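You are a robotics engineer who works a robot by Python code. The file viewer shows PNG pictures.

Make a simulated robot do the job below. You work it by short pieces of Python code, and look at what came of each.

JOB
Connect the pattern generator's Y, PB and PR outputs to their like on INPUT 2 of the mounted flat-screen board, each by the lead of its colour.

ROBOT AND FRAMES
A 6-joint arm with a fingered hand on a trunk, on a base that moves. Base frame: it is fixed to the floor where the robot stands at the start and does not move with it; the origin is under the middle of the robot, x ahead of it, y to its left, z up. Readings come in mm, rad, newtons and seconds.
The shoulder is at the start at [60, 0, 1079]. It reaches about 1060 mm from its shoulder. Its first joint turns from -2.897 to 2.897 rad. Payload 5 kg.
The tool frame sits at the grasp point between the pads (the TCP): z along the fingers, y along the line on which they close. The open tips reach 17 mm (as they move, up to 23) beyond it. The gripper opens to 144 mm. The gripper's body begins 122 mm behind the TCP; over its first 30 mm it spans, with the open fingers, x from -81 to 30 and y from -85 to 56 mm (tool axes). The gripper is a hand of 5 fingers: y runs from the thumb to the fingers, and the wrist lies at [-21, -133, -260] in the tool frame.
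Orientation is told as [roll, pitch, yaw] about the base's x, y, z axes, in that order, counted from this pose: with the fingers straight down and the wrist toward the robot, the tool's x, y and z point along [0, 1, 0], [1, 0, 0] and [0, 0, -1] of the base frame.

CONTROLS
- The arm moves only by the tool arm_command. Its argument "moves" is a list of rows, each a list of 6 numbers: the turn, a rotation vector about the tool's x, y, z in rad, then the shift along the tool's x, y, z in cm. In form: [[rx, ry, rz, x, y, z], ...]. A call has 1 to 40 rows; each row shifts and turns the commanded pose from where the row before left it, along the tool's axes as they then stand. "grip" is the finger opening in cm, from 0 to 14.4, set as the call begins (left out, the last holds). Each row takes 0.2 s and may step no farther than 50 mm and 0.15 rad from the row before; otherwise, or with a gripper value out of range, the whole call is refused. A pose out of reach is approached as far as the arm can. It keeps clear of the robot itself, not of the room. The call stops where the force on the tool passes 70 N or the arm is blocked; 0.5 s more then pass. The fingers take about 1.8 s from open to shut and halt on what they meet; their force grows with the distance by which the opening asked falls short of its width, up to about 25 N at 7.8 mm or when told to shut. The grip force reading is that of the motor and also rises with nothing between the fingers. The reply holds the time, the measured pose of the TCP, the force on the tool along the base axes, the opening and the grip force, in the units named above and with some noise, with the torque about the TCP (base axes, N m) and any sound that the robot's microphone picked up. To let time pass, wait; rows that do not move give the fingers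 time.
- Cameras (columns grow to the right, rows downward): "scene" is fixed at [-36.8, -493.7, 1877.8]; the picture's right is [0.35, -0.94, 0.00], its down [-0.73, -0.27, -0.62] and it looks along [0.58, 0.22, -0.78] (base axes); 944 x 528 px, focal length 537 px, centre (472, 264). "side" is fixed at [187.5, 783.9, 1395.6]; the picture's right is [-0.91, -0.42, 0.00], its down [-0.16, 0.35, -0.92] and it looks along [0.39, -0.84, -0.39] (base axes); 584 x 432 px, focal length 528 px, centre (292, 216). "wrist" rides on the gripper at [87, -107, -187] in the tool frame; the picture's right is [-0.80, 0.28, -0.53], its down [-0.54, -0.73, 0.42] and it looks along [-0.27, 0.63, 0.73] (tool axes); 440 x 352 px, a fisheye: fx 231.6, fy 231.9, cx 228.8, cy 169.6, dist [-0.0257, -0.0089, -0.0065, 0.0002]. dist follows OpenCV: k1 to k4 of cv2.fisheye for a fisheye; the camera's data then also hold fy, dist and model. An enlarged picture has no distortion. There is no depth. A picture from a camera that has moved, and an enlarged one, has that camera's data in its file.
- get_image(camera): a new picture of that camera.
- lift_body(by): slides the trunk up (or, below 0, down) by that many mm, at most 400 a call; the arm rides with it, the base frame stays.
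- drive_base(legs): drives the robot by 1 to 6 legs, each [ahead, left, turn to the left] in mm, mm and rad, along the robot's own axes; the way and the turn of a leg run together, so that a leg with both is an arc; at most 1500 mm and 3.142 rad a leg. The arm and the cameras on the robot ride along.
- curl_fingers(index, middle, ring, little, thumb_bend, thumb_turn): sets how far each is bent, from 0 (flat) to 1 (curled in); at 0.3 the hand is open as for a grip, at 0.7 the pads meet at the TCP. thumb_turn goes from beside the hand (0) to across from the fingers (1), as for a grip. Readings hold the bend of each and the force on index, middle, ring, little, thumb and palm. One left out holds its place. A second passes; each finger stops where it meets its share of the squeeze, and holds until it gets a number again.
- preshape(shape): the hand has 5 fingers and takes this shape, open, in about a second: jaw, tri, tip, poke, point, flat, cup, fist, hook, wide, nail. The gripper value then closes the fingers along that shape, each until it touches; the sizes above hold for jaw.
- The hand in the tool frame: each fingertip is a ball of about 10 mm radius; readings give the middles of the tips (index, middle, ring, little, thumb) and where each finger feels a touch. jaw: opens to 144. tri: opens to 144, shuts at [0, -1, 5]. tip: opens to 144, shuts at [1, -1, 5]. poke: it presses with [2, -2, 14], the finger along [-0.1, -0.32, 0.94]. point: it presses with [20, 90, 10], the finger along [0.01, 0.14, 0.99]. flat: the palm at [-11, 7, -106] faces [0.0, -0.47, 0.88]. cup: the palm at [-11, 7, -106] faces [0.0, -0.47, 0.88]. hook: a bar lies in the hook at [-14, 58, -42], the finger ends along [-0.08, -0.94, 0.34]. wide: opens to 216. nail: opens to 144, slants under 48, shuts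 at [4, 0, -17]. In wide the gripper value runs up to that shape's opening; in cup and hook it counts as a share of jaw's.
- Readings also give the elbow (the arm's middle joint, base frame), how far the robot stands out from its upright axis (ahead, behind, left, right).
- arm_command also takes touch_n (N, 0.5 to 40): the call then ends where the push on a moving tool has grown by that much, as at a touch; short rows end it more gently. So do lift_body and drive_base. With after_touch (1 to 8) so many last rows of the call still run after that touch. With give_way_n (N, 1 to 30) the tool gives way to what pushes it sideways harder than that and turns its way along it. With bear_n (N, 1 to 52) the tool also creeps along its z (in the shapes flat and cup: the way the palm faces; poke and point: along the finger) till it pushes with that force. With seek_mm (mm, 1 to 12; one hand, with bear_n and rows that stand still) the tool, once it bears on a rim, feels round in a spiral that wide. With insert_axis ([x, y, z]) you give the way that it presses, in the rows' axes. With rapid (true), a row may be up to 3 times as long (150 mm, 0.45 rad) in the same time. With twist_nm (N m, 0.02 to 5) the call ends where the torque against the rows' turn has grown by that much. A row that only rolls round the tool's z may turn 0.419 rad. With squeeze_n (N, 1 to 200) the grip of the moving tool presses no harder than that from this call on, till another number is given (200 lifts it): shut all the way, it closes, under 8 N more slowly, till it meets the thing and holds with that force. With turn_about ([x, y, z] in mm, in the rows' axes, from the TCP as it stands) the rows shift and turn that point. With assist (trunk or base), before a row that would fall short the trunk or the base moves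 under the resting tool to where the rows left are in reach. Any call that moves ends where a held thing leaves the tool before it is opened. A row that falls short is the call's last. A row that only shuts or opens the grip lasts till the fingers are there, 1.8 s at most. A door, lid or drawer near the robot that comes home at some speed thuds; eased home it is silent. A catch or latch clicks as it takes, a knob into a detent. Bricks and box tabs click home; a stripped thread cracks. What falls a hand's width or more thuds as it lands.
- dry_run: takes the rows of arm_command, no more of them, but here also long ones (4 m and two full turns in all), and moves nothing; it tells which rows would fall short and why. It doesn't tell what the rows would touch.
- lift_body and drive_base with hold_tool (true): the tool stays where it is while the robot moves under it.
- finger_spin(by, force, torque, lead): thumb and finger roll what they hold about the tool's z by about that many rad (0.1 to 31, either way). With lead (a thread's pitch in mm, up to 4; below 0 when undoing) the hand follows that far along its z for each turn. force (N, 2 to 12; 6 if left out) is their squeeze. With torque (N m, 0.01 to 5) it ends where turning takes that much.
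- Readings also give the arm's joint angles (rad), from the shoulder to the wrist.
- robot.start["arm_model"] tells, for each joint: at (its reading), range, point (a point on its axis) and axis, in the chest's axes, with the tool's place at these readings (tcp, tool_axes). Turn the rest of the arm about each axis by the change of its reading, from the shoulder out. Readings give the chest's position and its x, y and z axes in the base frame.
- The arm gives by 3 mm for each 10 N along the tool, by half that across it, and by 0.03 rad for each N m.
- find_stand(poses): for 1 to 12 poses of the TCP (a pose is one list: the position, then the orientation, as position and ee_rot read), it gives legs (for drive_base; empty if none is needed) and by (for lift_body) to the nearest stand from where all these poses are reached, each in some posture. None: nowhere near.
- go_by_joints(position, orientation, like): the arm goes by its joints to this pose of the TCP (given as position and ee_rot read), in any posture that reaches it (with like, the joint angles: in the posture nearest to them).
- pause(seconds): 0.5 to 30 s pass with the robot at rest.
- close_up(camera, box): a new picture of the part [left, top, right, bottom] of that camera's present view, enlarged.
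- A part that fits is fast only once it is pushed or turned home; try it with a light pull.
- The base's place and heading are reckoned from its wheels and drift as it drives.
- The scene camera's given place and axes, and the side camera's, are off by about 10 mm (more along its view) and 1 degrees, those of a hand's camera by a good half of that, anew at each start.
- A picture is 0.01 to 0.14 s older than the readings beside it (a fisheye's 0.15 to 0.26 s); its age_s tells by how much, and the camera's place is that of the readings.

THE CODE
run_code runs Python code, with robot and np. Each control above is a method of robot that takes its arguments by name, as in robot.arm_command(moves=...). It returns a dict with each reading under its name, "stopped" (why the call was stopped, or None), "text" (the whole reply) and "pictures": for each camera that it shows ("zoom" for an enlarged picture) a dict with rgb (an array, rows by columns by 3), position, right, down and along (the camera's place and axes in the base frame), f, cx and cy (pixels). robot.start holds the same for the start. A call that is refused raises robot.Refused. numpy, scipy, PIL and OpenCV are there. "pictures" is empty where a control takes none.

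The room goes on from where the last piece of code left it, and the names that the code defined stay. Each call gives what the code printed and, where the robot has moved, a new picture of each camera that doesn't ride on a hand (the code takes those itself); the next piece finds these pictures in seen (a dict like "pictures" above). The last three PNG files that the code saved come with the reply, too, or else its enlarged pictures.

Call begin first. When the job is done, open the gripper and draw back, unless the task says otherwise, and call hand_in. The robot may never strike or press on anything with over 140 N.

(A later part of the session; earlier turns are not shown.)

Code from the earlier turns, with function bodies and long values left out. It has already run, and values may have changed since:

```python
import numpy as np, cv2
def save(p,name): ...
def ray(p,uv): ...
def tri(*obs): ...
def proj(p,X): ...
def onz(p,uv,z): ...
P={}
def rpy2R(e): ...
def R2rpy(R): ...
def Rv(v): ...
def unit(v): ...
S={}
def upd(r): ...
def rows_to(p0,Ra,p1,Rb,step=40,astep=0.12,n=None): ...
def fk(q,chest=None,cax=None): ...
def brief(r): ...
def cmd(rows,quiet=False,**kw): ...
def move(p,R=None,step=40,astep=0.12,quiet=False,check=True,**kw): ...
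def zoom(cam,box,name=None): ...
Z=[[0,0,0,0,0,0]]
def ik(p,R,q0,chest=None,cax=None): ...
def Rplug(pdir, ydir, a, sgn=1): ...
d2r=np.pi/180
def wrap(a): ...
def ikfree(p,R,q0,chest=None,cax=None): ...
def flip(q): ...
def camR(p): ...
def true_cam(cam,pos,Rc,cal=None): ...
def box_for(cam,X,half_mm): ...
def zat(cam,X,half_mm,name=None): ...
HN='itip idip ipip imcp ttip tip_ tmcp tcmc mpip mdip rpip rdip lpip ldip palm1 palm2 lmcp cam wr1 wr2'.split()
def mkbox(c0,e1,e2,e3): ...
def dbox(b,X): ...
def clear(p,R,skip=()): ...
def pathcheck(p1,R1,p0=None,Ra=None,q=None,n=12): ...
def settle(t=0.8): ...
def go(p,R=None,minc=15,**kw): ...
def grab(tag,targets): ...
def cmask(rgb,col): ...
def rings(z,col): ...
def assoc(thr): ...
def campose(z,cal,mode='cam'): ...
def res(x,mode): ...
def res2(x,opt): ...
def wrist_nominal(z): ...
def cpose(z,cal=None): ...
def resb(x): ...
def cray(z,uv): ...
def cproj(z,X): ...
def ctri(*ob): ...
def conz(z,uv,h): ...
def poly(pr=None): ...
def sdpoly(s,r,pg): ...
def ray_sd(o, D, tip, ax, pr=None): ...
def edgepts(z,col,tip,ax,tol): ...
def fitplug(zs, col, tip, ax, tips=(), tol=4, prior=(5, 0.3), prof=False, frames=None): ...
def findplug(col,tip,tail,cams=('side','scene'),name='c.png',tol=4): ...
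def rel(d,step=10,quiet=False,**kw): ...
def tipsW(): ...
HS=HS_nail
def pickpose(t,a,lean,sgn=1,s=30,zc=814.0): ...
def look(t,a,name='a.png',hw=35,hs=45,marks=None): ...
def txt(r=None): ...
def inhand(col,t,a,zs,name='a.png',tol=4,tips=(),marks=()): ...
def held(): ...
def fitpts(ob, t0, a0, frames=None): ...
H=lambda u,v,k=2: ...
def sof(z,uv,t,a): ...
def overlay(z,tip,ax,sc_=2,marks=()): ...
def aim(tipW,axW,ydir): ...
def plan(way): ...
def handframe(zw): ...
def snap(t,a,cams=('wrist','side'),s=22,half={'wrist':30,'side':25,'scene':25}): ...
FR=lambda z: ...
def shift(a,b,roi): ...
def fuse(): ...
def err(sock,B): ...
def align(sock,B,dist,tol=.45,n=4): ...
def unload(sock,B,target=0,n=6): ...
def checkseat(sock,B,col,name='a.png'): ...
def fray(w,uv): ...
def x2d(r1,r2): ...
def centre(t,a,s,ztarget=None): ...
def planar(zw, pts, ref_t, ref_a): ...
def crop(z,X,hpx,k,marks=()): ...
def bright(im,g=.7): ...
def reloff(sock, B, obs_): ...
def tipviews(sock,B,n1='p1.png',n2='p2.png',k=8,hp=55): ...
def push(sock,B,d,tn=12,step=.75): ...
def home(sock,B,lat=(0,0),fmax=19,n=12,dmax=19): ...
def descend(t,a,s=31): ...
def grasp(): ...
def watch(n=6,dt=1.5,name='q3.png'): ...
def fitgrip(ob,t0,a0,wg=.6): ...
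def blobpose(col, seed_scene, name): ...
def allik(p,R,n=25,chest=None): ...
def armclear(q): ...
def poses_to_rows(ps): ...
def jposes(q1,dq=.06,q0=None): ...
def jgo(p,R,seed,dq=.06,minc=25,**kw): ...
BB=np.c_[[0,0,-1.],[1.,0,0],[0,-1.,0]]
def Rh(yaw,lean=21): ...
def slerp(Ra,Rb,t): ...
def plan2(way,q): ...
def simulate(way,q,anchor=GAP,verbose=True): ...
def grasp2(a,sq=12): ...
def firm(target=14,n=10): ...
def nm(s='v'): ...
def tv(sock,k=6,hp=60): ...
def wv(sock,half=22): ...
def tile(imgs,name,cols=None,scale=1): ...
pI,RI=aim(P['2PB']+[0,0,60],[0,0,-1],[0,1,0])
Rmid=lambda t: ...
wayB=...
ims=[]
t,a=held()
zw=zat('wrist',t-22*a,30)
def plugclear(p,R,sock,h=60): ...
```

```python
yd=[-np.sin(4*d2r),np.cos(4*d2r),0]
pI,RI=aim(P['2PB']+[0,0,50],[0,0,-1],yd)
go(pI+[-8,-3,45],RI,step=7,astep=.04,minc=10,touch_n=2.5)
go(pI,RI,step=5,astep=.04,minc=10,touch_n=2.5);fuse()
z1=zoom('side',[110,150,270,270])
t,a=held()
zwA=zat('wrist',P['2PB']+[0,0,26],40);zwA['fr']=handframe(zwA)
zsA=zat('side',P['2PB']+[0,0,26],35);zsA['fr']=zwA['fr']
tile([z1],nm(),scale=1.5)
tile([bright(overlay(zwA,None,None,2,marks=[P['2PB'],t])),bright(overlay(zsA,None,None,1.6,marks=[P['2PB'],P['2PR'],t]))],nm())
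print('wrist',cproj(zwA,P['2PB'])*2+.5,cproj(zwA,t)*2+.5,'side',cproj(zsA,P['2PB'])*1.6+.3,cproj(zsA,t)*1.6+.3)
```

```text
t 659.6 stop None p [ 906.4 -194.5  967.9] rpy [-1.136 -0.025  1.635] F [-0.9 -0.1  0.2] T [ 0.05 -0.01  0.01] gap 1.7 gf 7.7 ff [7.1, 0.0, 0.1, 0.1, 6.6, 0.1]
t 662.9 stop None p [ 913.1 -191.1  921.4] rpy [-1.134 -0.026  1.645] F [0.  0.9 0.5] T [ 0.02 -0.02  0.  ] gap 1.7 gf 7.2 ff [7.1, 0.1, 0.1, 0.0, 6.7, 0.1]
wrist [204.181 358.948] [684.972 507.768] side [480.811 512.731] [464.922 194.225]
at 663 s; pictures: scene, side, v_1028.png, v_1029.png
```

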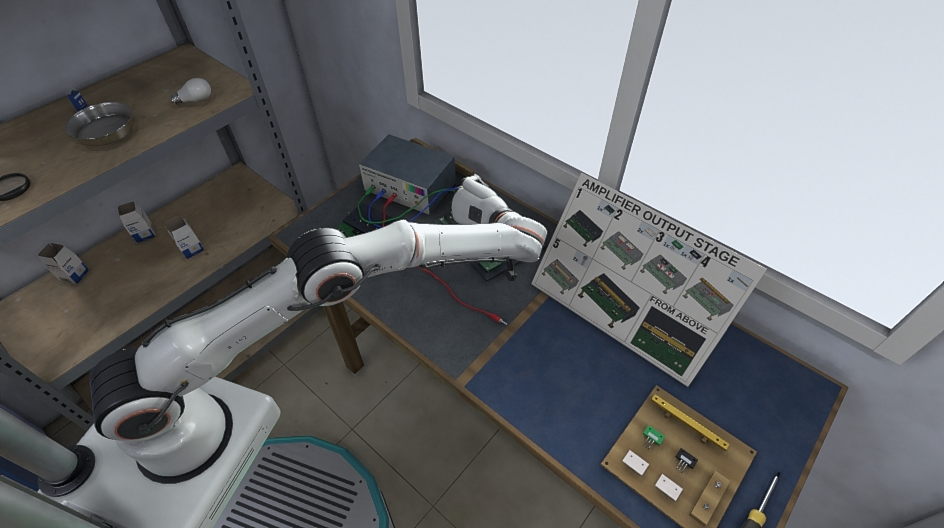

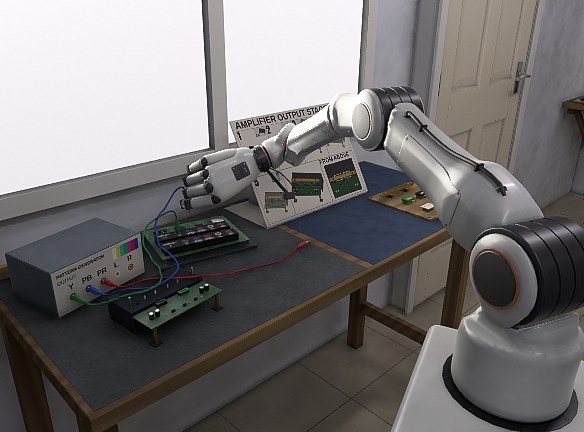

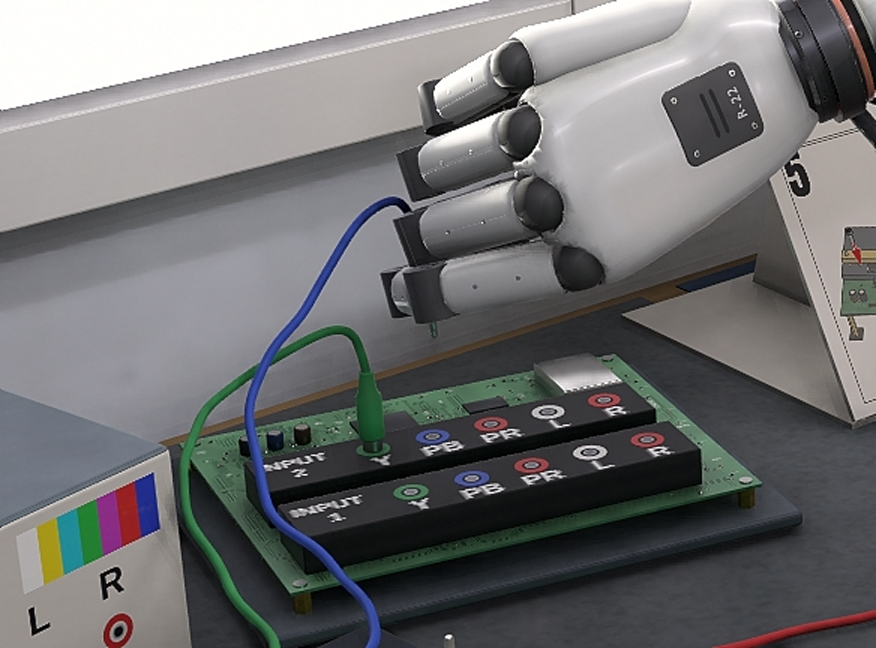

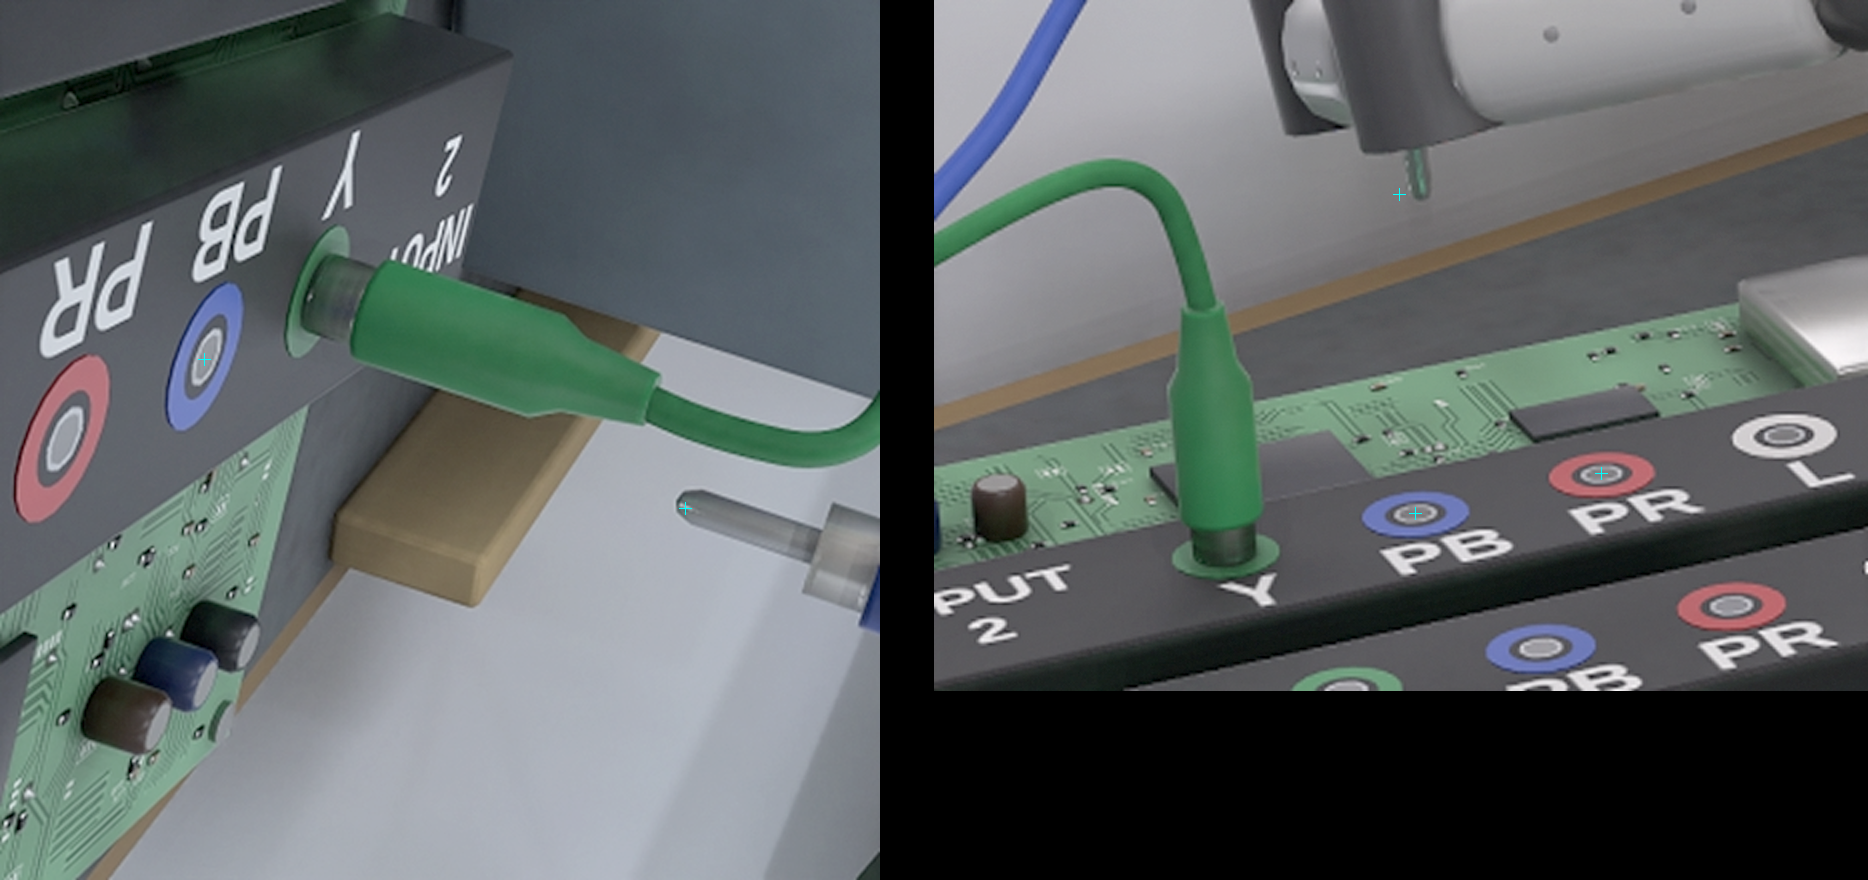

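```python
d=reloff('2PB',BB,[(zwA,H(677,504),H(205,357)),(zsA,H(487,200,1.6),H(481,513,1.6))]);err('2PB',BB)
tt=S['R'].T@(P['2PB']+BB@d-S['p']);print(tt)
p6,R6=aim(P['2PB']+[0,0,7],[0,0,-1],yd);print(clear(p6,R6)[:3],plugclear(p6,R6,'2Y'))
go(p6,R6,step=3,astep=.03,minc=10,touch_n=2.5);fuse()
align('2PB',BB,5)
zw,zs,zs_=tv('2PB')
```

```text
offset [-48.71  -3.79   1.69] res [-0.22 -0.19 -0.06 -0.3 ]
tip rel [-49.39  -1.34   0.11] axis [ 1.     0.001 -0.001]
[32.636 -3.413  4.233]
[(29.2, 'blocks', 'itip'), (40.2, 'board', 'itip'), (51.9, 'table', 'cam')] [('itip', np.float64(6.1)), ('mpip', np.float64(16.7)), ('idip', np.float64(24.5))]
t 667.0 stop None p [ 917.4 -190.7  879.7] rpy [-1.136 -0.028  1.636] F [-0.1 -1.2 -1. ] T [ 0.    0.01 -0.02] gap 1.7 gf 7.1 ff [7.1, 0.1, 0.0, 0.0, 6.6, 0.0]
tip rel [-7.21 -0.09  0.72] axis [ 1.     0.001 -0.002]
tip rel [-4.71 -0.37 -1.19] axis [ 1.    -0.    -0.002]
tip rel [-4.72  0.51  1.02] axis [ 1.     0.    -0.002]
tip rel [-5.09  0.53 -0.4 ] axis [ 1.     0.001 -0.002]
pred wrist sock [328.45  421.694] tip [403.405 435.418]  side sock [368.017 407.915] tip [369.033 285.742]
at 672 s; pictures: scene, side, tv_1030.png
```

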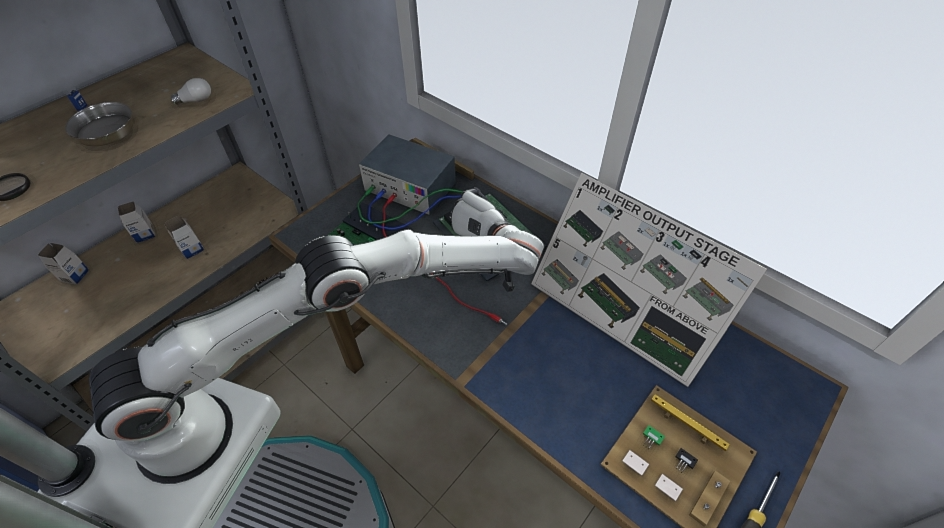

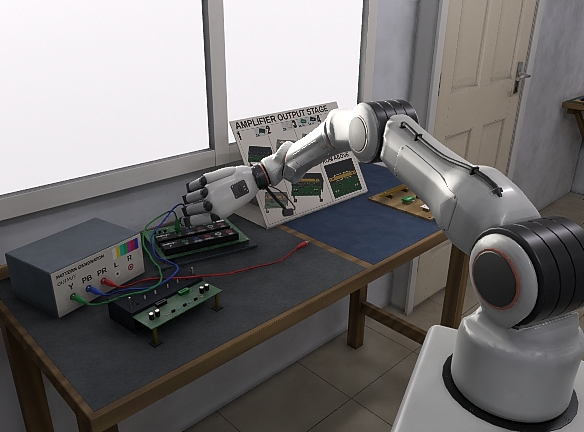

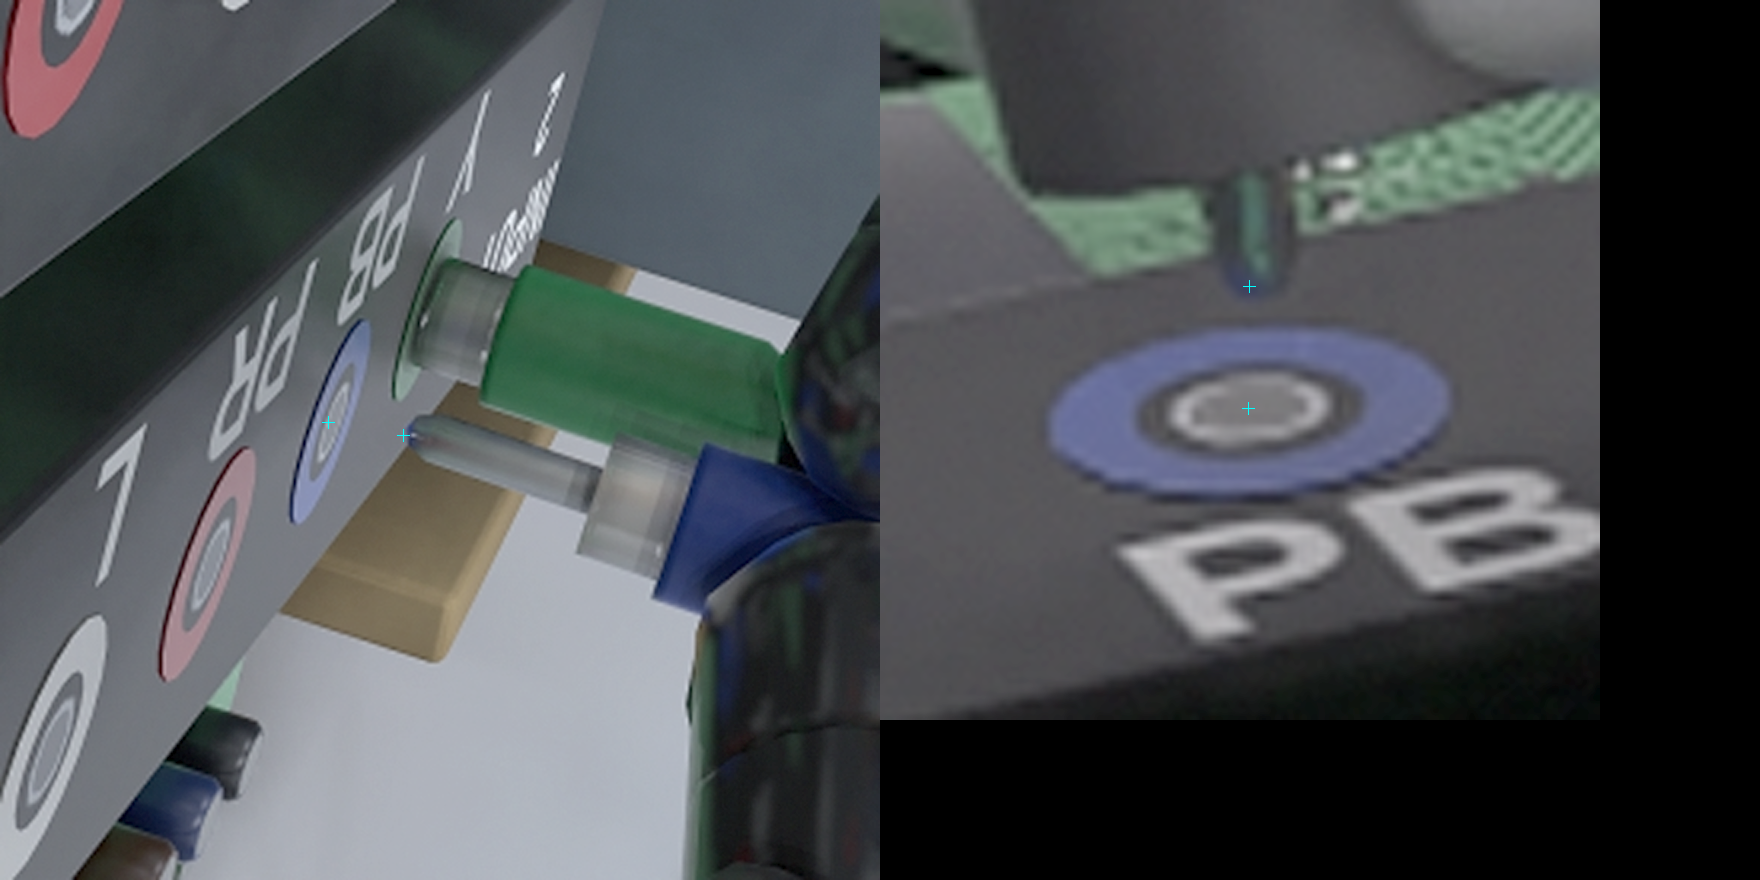

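```python
d=reloff('2PB',BB,[(zw,H(407,432),H(331,421)),(zs,H(374,295,6),H(369,409,6))]);err('2PB',BB)
tt=S['R'].T@(P['2PB']+BB@d-S['p']);print(tt)
push('2PB',BB,[-d[0]-1.8,-d[1],-d[2]],tn=2.5,step=.6)
zw,zs,zs_=tv('2PB')
```

```text
offset [-5.3  -0.97 -0.49] res [-0.1  -0.09 -0.02 -0.13]
tip rel [-5.39 -0.73 -0.35] axis [ 1.     0.001 -0.003]
[32.822 -3.256  4.062]
done [] tip [-1.76  0.27  1.08] F [ 0.1  0.1 -0.3] T [0.01, 0.01, 0.01] ff [7.1, 0.0, 0.0, 0.0, 6.5, 0.0] touch [[2.9, 3.7, -10.9], None, None, None, [1.8, -6.6, -7.6]]
pred wrist sock [329.64  419.274] tip [347.687 441.15 ]  side sock [368.017 407.915] tip [375.258 353.724]
at 674 s; pictures: scene, side, tv_1031.png
```

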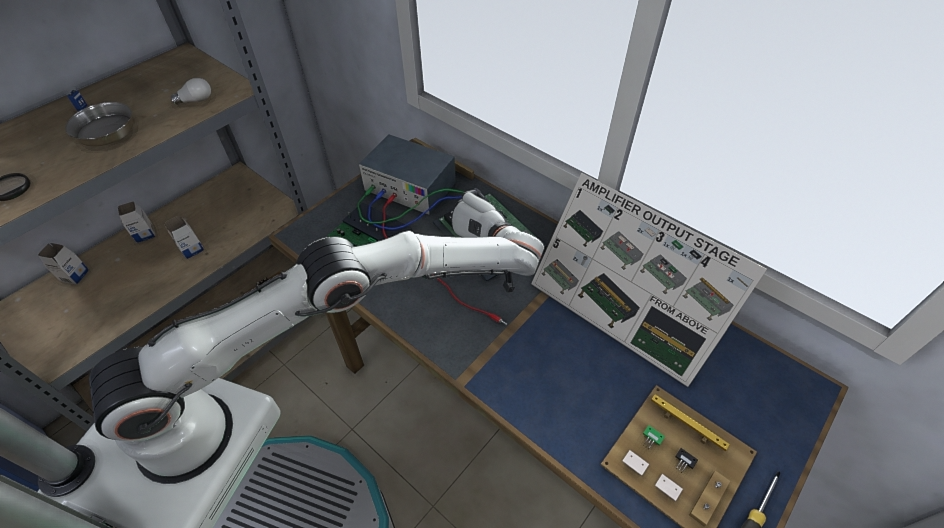

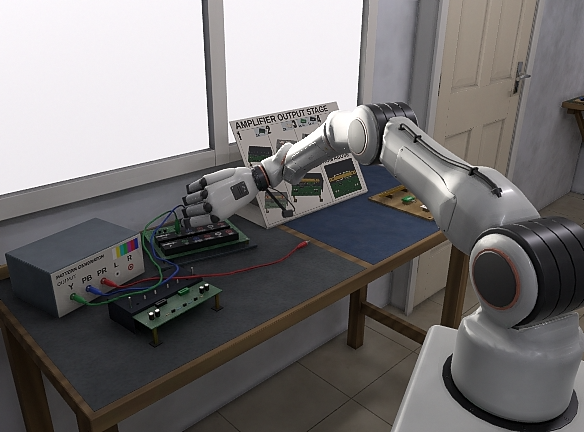

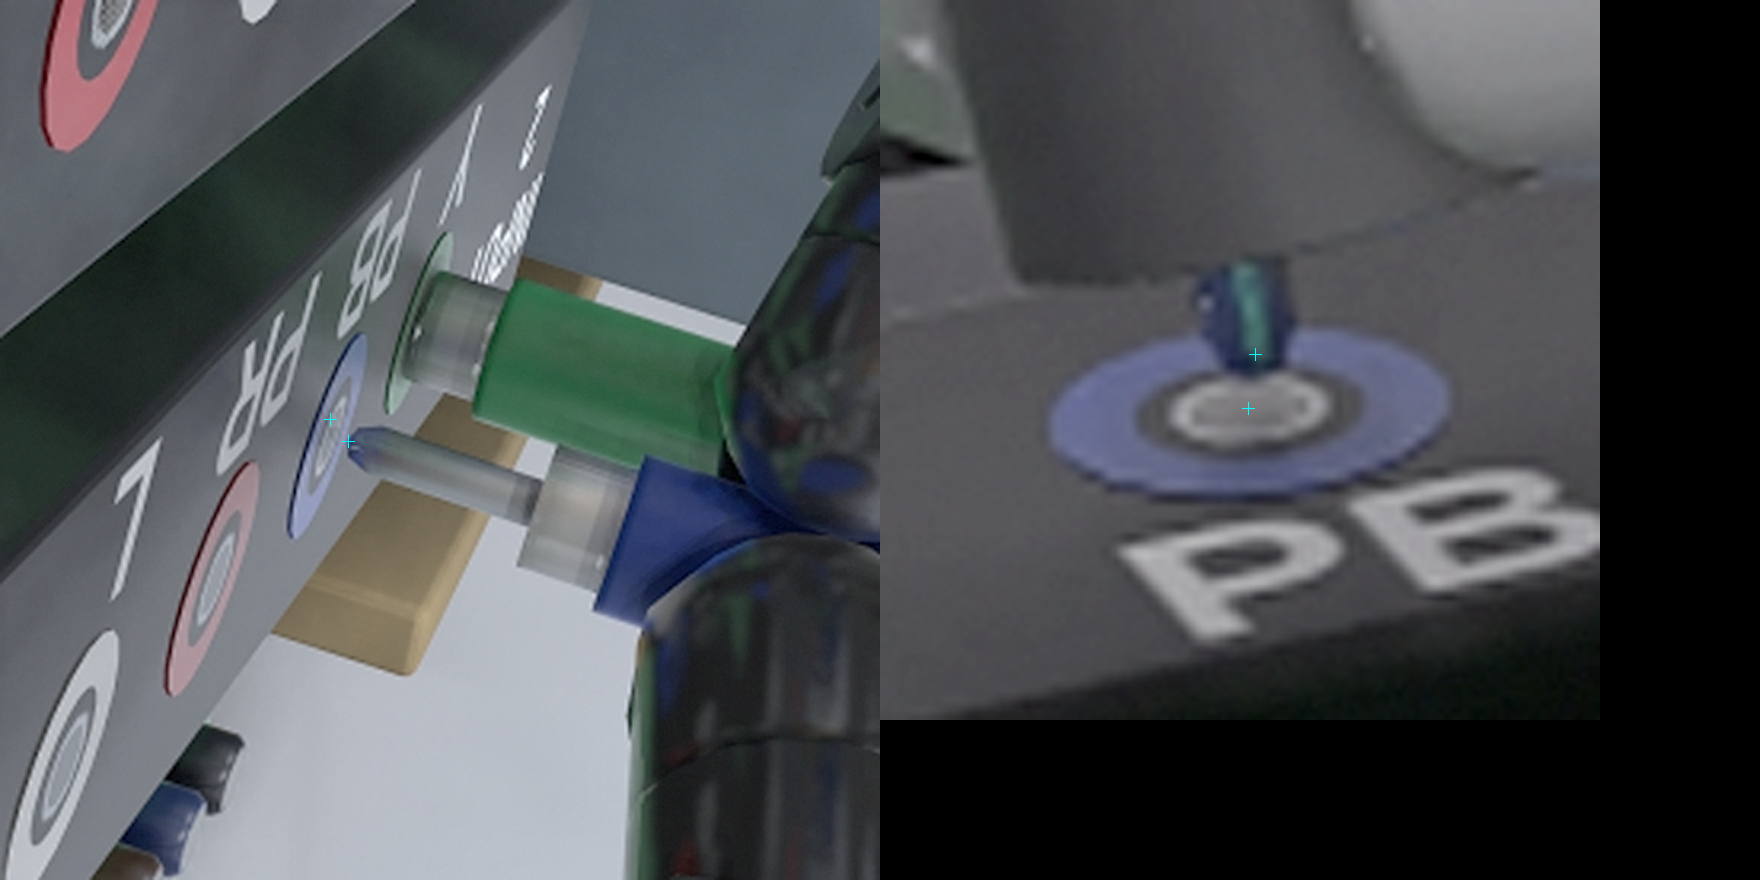

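```python
d=reloff('2PB',BB,[(zw,H(349,444),H(328,436)),(zs,H(372,374,6),H(369,409,6))])
e,F,snd=push('2PB',BB,[4.5-d[0],-d[1]*.7,-d[2]*.7],tn=3,step=.6)
zw,zs,zs_=tv('2PB')
```

```text
offset [-1.53 -0.14  0.14] res [-0.07 -0.06 -0.02 -0.09]
done [] tip [ 3.84 -0.98  0.76] F [-1.4  0.1  0.2] T [-0.01, -0.03, 0.01] ff [7.4, 0.0, 0.0, 0.0, 7.4, 0.0] touch [[1.7, 3.0, -11.3], None, None, None, [1.1, -6.2, -7.7]]
pred wrist sock [323.258 422.931] tip [268.617 407.013]  side sock [368.017 407.915] tip [408.081 496.799]
at 677 s; pictures: scene, side, tv_1032.png
```

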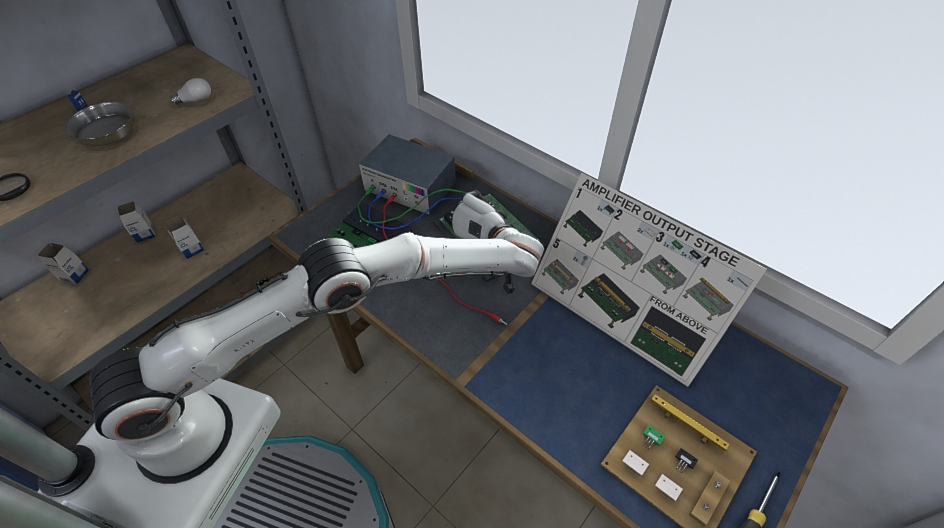

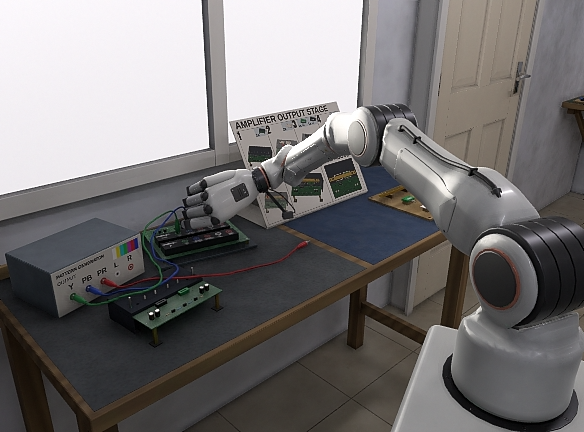

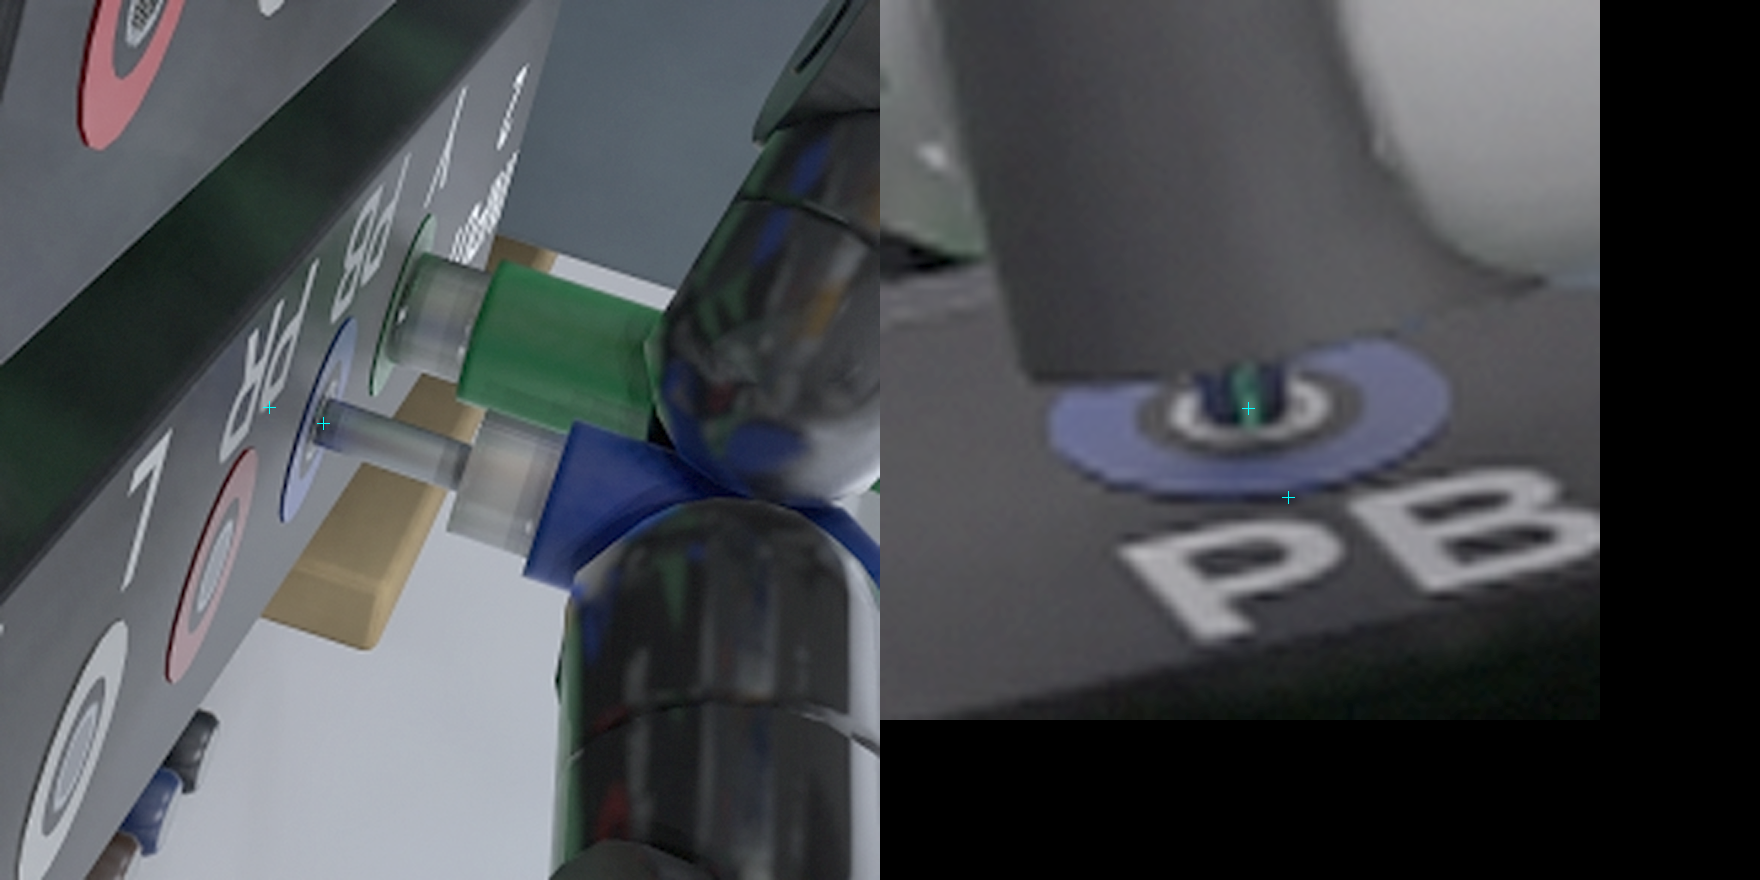

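```python
e,F,snd=push('2PB',BB,[2,.2,0],tn=6)
e,F,snd=push('2PB',BB,[2,np.clip(F[1]*.2,-.6,.6),np.clip(F[2]*.2,-.6,.6)],tn=6)
print(S['r']['grip_force'])
wv('2PB');
```

```text
done [] tip [ 5.8  -0.1   0.85] F [-3.7  0.1  0.2] T [0.0, 0.05, 0.0] ff [15.2, 0.0, 0.0, 0.0, 14.1, 0.1] touch [[1.6, 4.1, -10.0], None, None, None, [1.4, -5.9, -7.5]]
done [] tip [6.86 0.2  0.04] F [-2.3  0.4 -0.2] T [0.02, 0.06, -0.01] ff [15.2, 0.1, 0.1, 0.0, 14.1, 0.1] touch [[1.8, 4.0, -10.2], None, None, None, [2.3, -5.3, -8.3]]
17.6
at 681 s; pictures: scene, side, wv_1033.png
```

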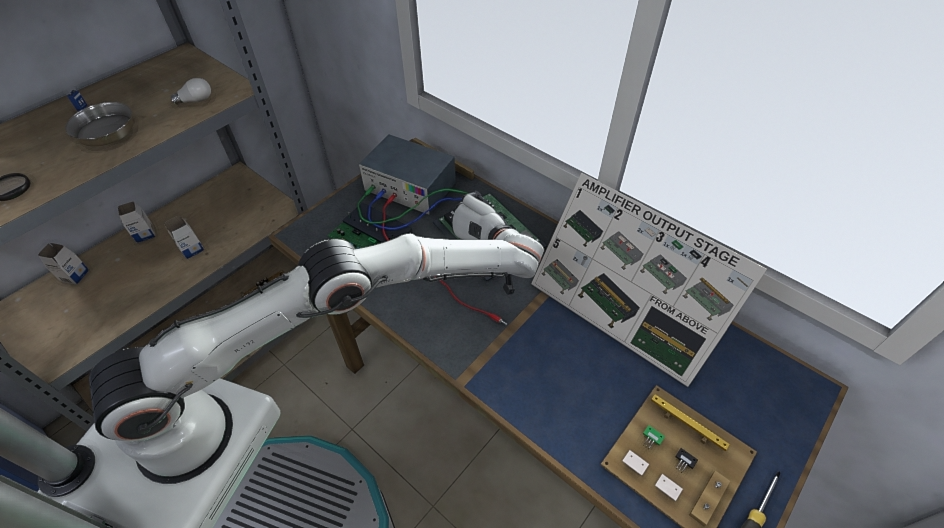

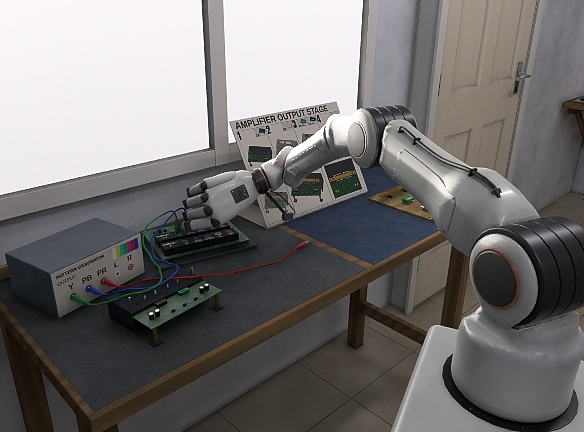

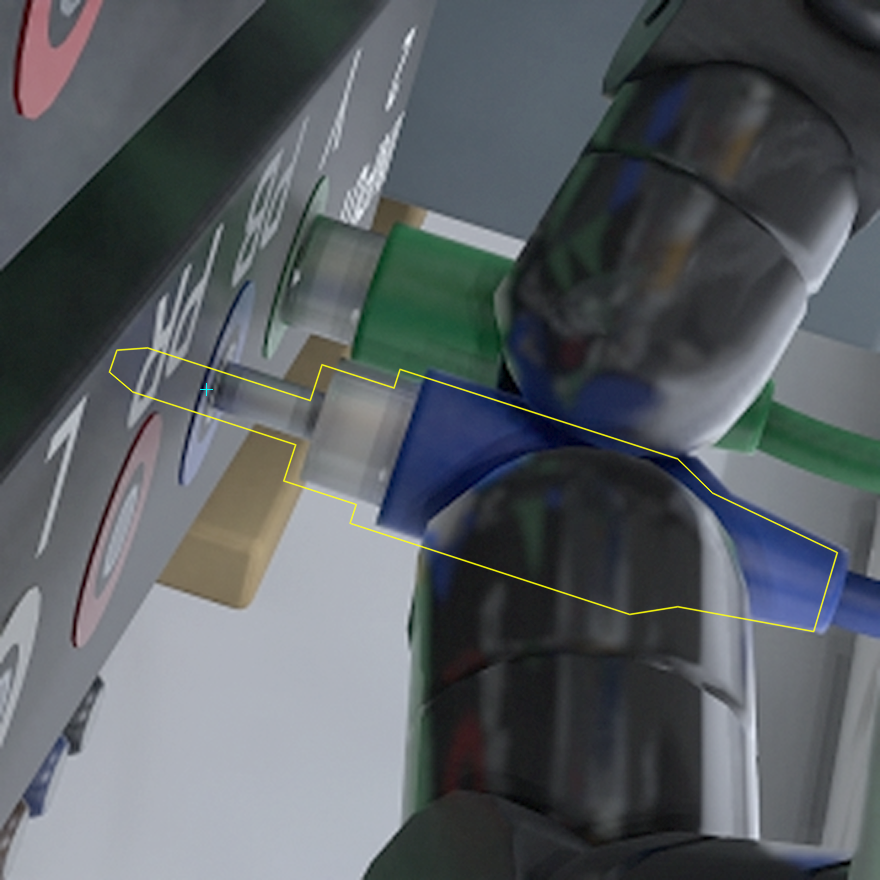

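```python
r=cmd(Z*3,grip=0,squeeze_n=22)
ok=home('2PB',BB,lat=(0,0),n=9,dmax=18)
print(ok,clear(S['p'],S['R'])[:3])
wv('2PB');
```

```text
t 681.4 stop None p [ 917.8 -190.   865.5] rpy [-1.136 -0.026  1.637] F [1.  0.5 2.5] T [0.01 0.   0.03] gap 1.0 gf 22.1 ff [20.3, 0.0, 0.0, 0.1, 17.4, 0.1]
done [] tip [7.32 0.44 0.38] F [-4.6  0.8  0. ] T [0.05, -0.04, -0.05] ff [20.4, 0.1, 0.0, 0.0, 18.0, 0.0] touch [[7.3, 3.5, -7.9], None, None, None, [7.4, -7.5, -8.0]]
done [] tip [ 7.82 -0.66  1.23] F [-7.9  1.   1. ] T [-0.02, 0.06, 0.01] ff [20.1, 0.1, 0.0, 0.0, 18.8, 0.0] touch [[6.4, 4.0, -8.6], None, None, None, [6.4, -6.3, -8.1]]
done [] tip [8.09 0.65 1.3 ] F [-9.6  0.8  1. ] T [-0.03, 0.06, -0.04] ff [20.1, 0.0, 0.1, 0.0, 18.9, 0.0] touch [[7.0, 3.4, -8.4], None, None, None, [6.2, -6.5, -6.9]]
done [] tip [9.13 0.96 0.73] F [-11.1   0.1  -0.8] T [0.04, 0.06, -0.03] ff [20.9, 0.1, 0.0, 0.0, 18.3, 0.0] touch [[7.8, 4.1, -8.1], None, None, None, [5.6, -5.9, -8.2]]
done ['heard: snap'] tip [13.33  0.49  1.47] F [-8.6  0.9  0.4] T [-0.04, 0.05, 0.04] ff [20.1, 0.0, 0.0, 0.1, 19.1, 0.0] touch [[6.9, 4.0, -9.5], None, None, None, [6.4, -5.6, -8.1]]
True [(9.0, 'blocks', 'itip'), (20.0, 'board', 'itip'), (31.3, 'table', 'cam')]
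at 689 s; pictures: scene, side, wv_1034.png
```

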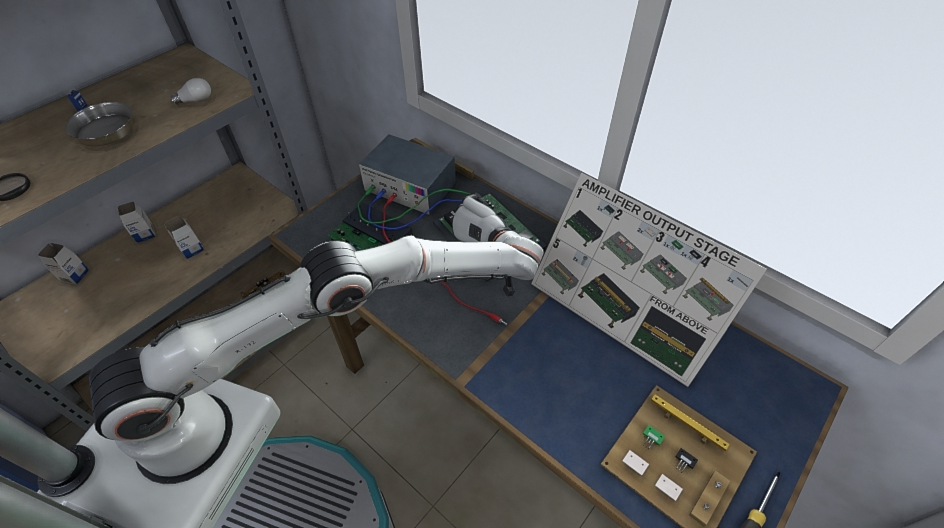

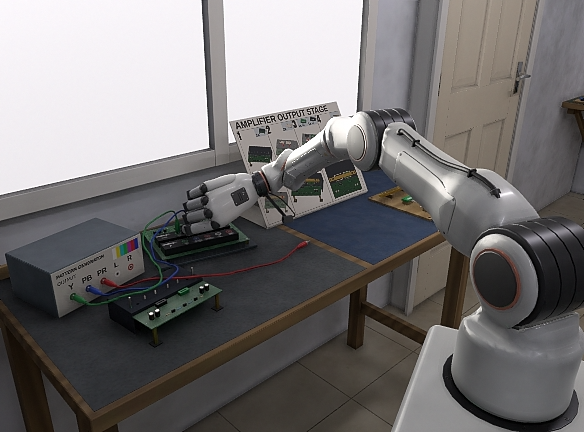

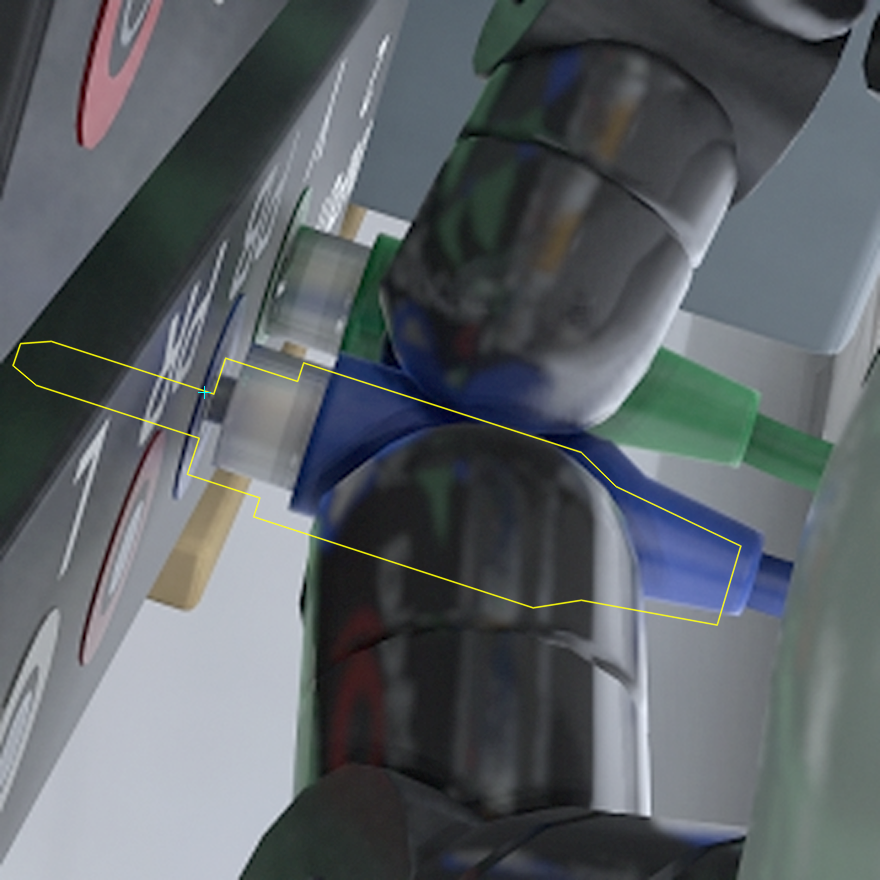

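```python
e,F,snd=push('2PB',BB,[2,.1,0],tn=8)
z1=zat('wrist',P['2PB']-5*BB[:,0],12)
e,F,snd=push('2PB',BB,[2,0,0],tn=6)
z2=zat('wrist',P['2PB']-5*BB[:,0],12)
tile([bright(overlay(z1,None,None,2)),bright(overlay(z2,None,None,2))],nm())
```

```text
done [] tip [14.38  0.81  1.26] F [-9.5  1.6  0.7] T [-0.04, 0.04, 0.02] ff [20.4, 0.0, 0.1, 0.0, 19.5, 0.0] touch [[7.5, 3.4, -8.8], None, None, None, [7.5, -5.8, -9.5]]
done [] tip [14.61  0.98  1.19] F [-12.8   0.5   1. ] T [-0.04, 0.08, 0.0] ff [20.9, 0.1, 0.1, 0.0, 20.2, 0.0] touch [[7.2, 4.1, -9.0], None, None, None, [7.1, -5.8, -8.4]]
at 692 s; pictures: scene, side, v_1035.png
```

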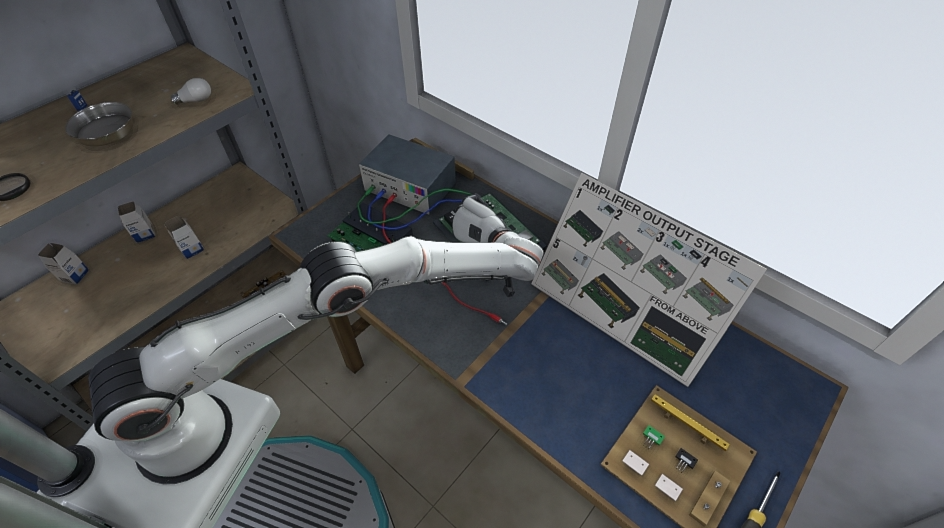

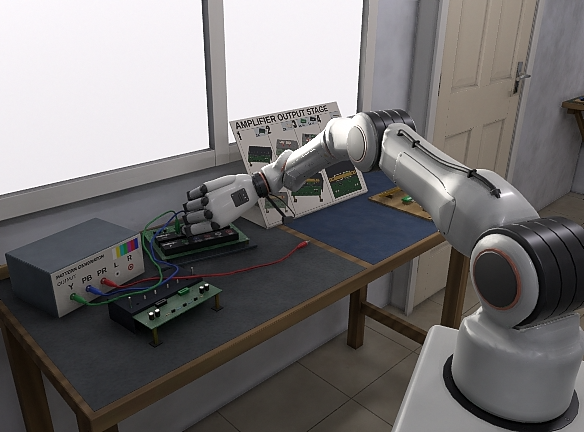

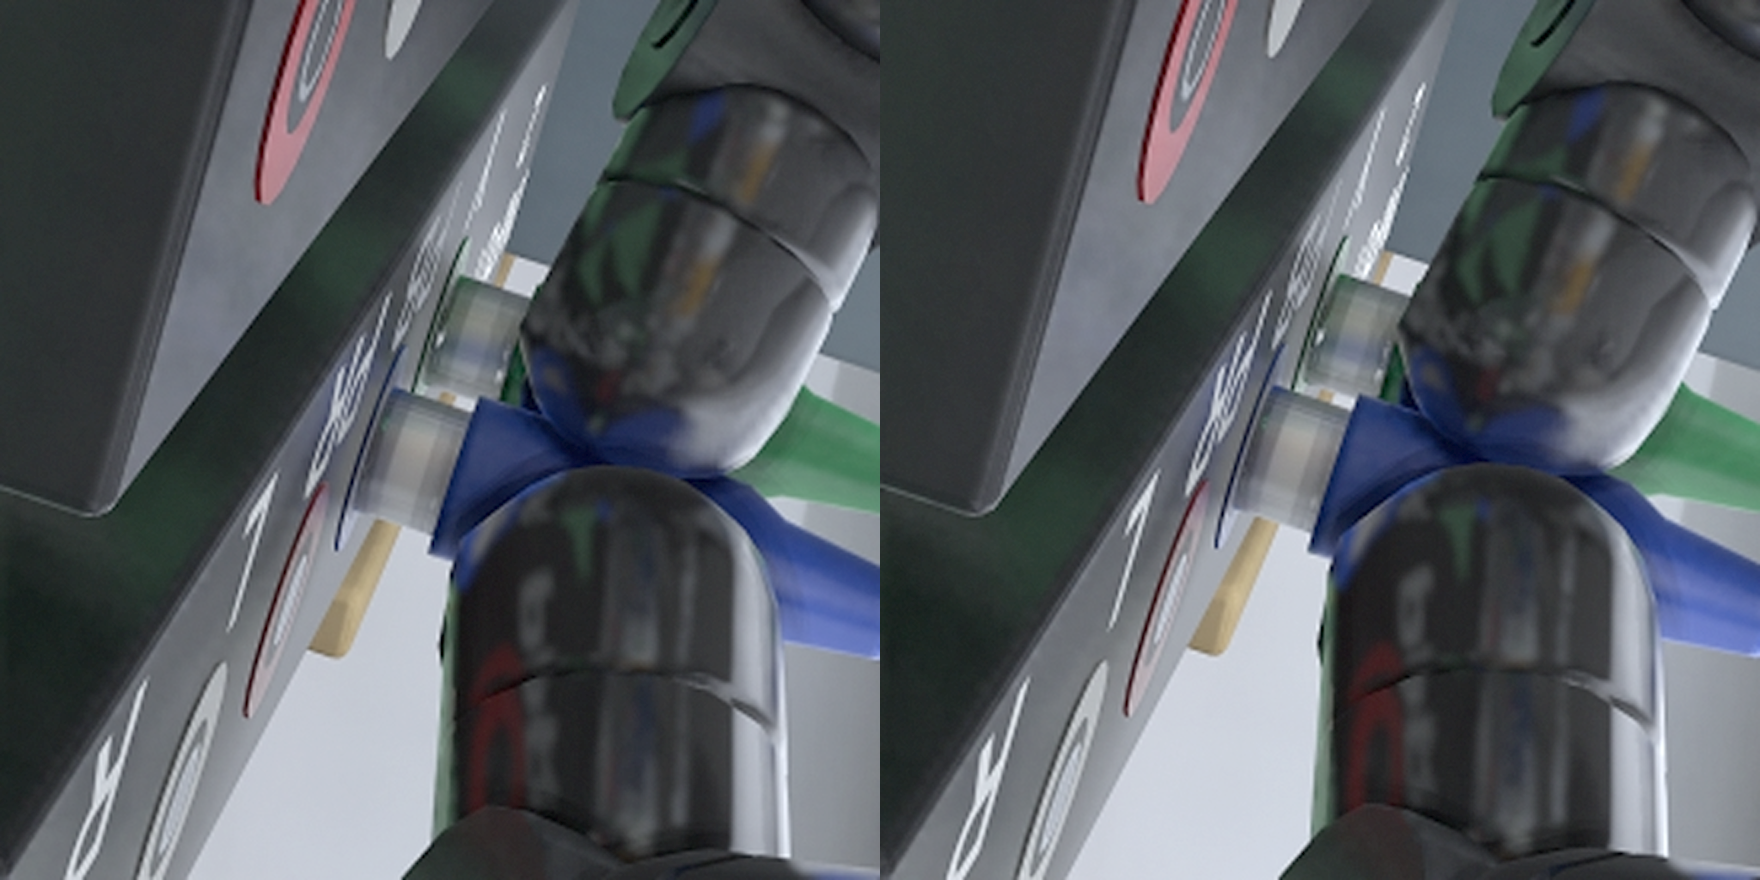

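```python
def unload2(target,n=12,mx=1.5):
    for i in range(n):
        settle(.6);F=np.array(S['r']['mean force'])@BB;print('F',np.round(F,1))
        if abs(F[0]-target)<1.1 or (target>0 and F[0]>target): break
        rel(BB@np.clip([(F[0]-target)*.25,F[1]*.15,F[2]*.15],-mx,mx),step=1,quiet=True)
unload2(2.5)
z1=zat('wrist',P['2PB']-5*BB[:,0],12)
unload2(0)
cmd(Z*3,grip=0,squeeze_n=6)
cmd(Z*5,grip=1.6)
settle(.6);txt()
z2=zat('wrist',P['2PB']-20*BB[:,0],30)
tile([bright(overlay(z1,None,None,2)),bright(overlay(z2,None,None,2))],nm())
```

```text
F [-14.1  -0.1   1. ]
F [-10.8   0.2  -0.8]
F [-8.7  1.1  0.7]
F [-5.8 -1.7  0. ]
F [-3.5  1.2  0.9]
F [-2.4  0.7  2.7]
F [-1.4  0.8  0.7]
F [ 2.9 -0.6  0.2]
F [-0.2  1.  -0.7]
t 702.3 stop None p [ 918.3 -190.7  858.7] rpy [-1.135 -0.029  1.635] F [-1.9  0.1 -3.8] T [ 0.02 -0.07 -0.03] gap 1.4 gf 7.3 ff [7.3, 0.0, 0.0, 0.0, 7.8, 0.0]
t 704.3 stop None p [ 917.3 -191.6  860.3] rpy [-1.135 -0.029  1.635] F [ 0.8  0.8 -0.2] T [ 0.01  0.02 -0.02] gap 15.6 gf 0.0 ff [0.0, 0.0, 0.0, 0.0, 0.0, 0.0]
time_s: 704.9 | position: [917.3, -191.6, 860.3] | ee_rot: [-1.135, -0.029, 1.635] | wrist_force: [-1.0, 0.0, -0.5] | mean force: [-0.04, -0.03, -0.21] | torque: [0.01, 0.02, 0.0] | finger_gap: 15.6 | grip_force: 0.0 | finger forces: [0.0, 0.1, 0.1, 0.1, 0.1, 0.0] | fingertips: [[3.8, 18.3, -14.7], [-11.4, -5.5, -67.1], [-35.4, -9.5, -78.7], [-52.0, -11.4, -88.8], [3.9, -20.3, -17.7]]
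at 705 s; pictures: scene, side, v_1036.png
```

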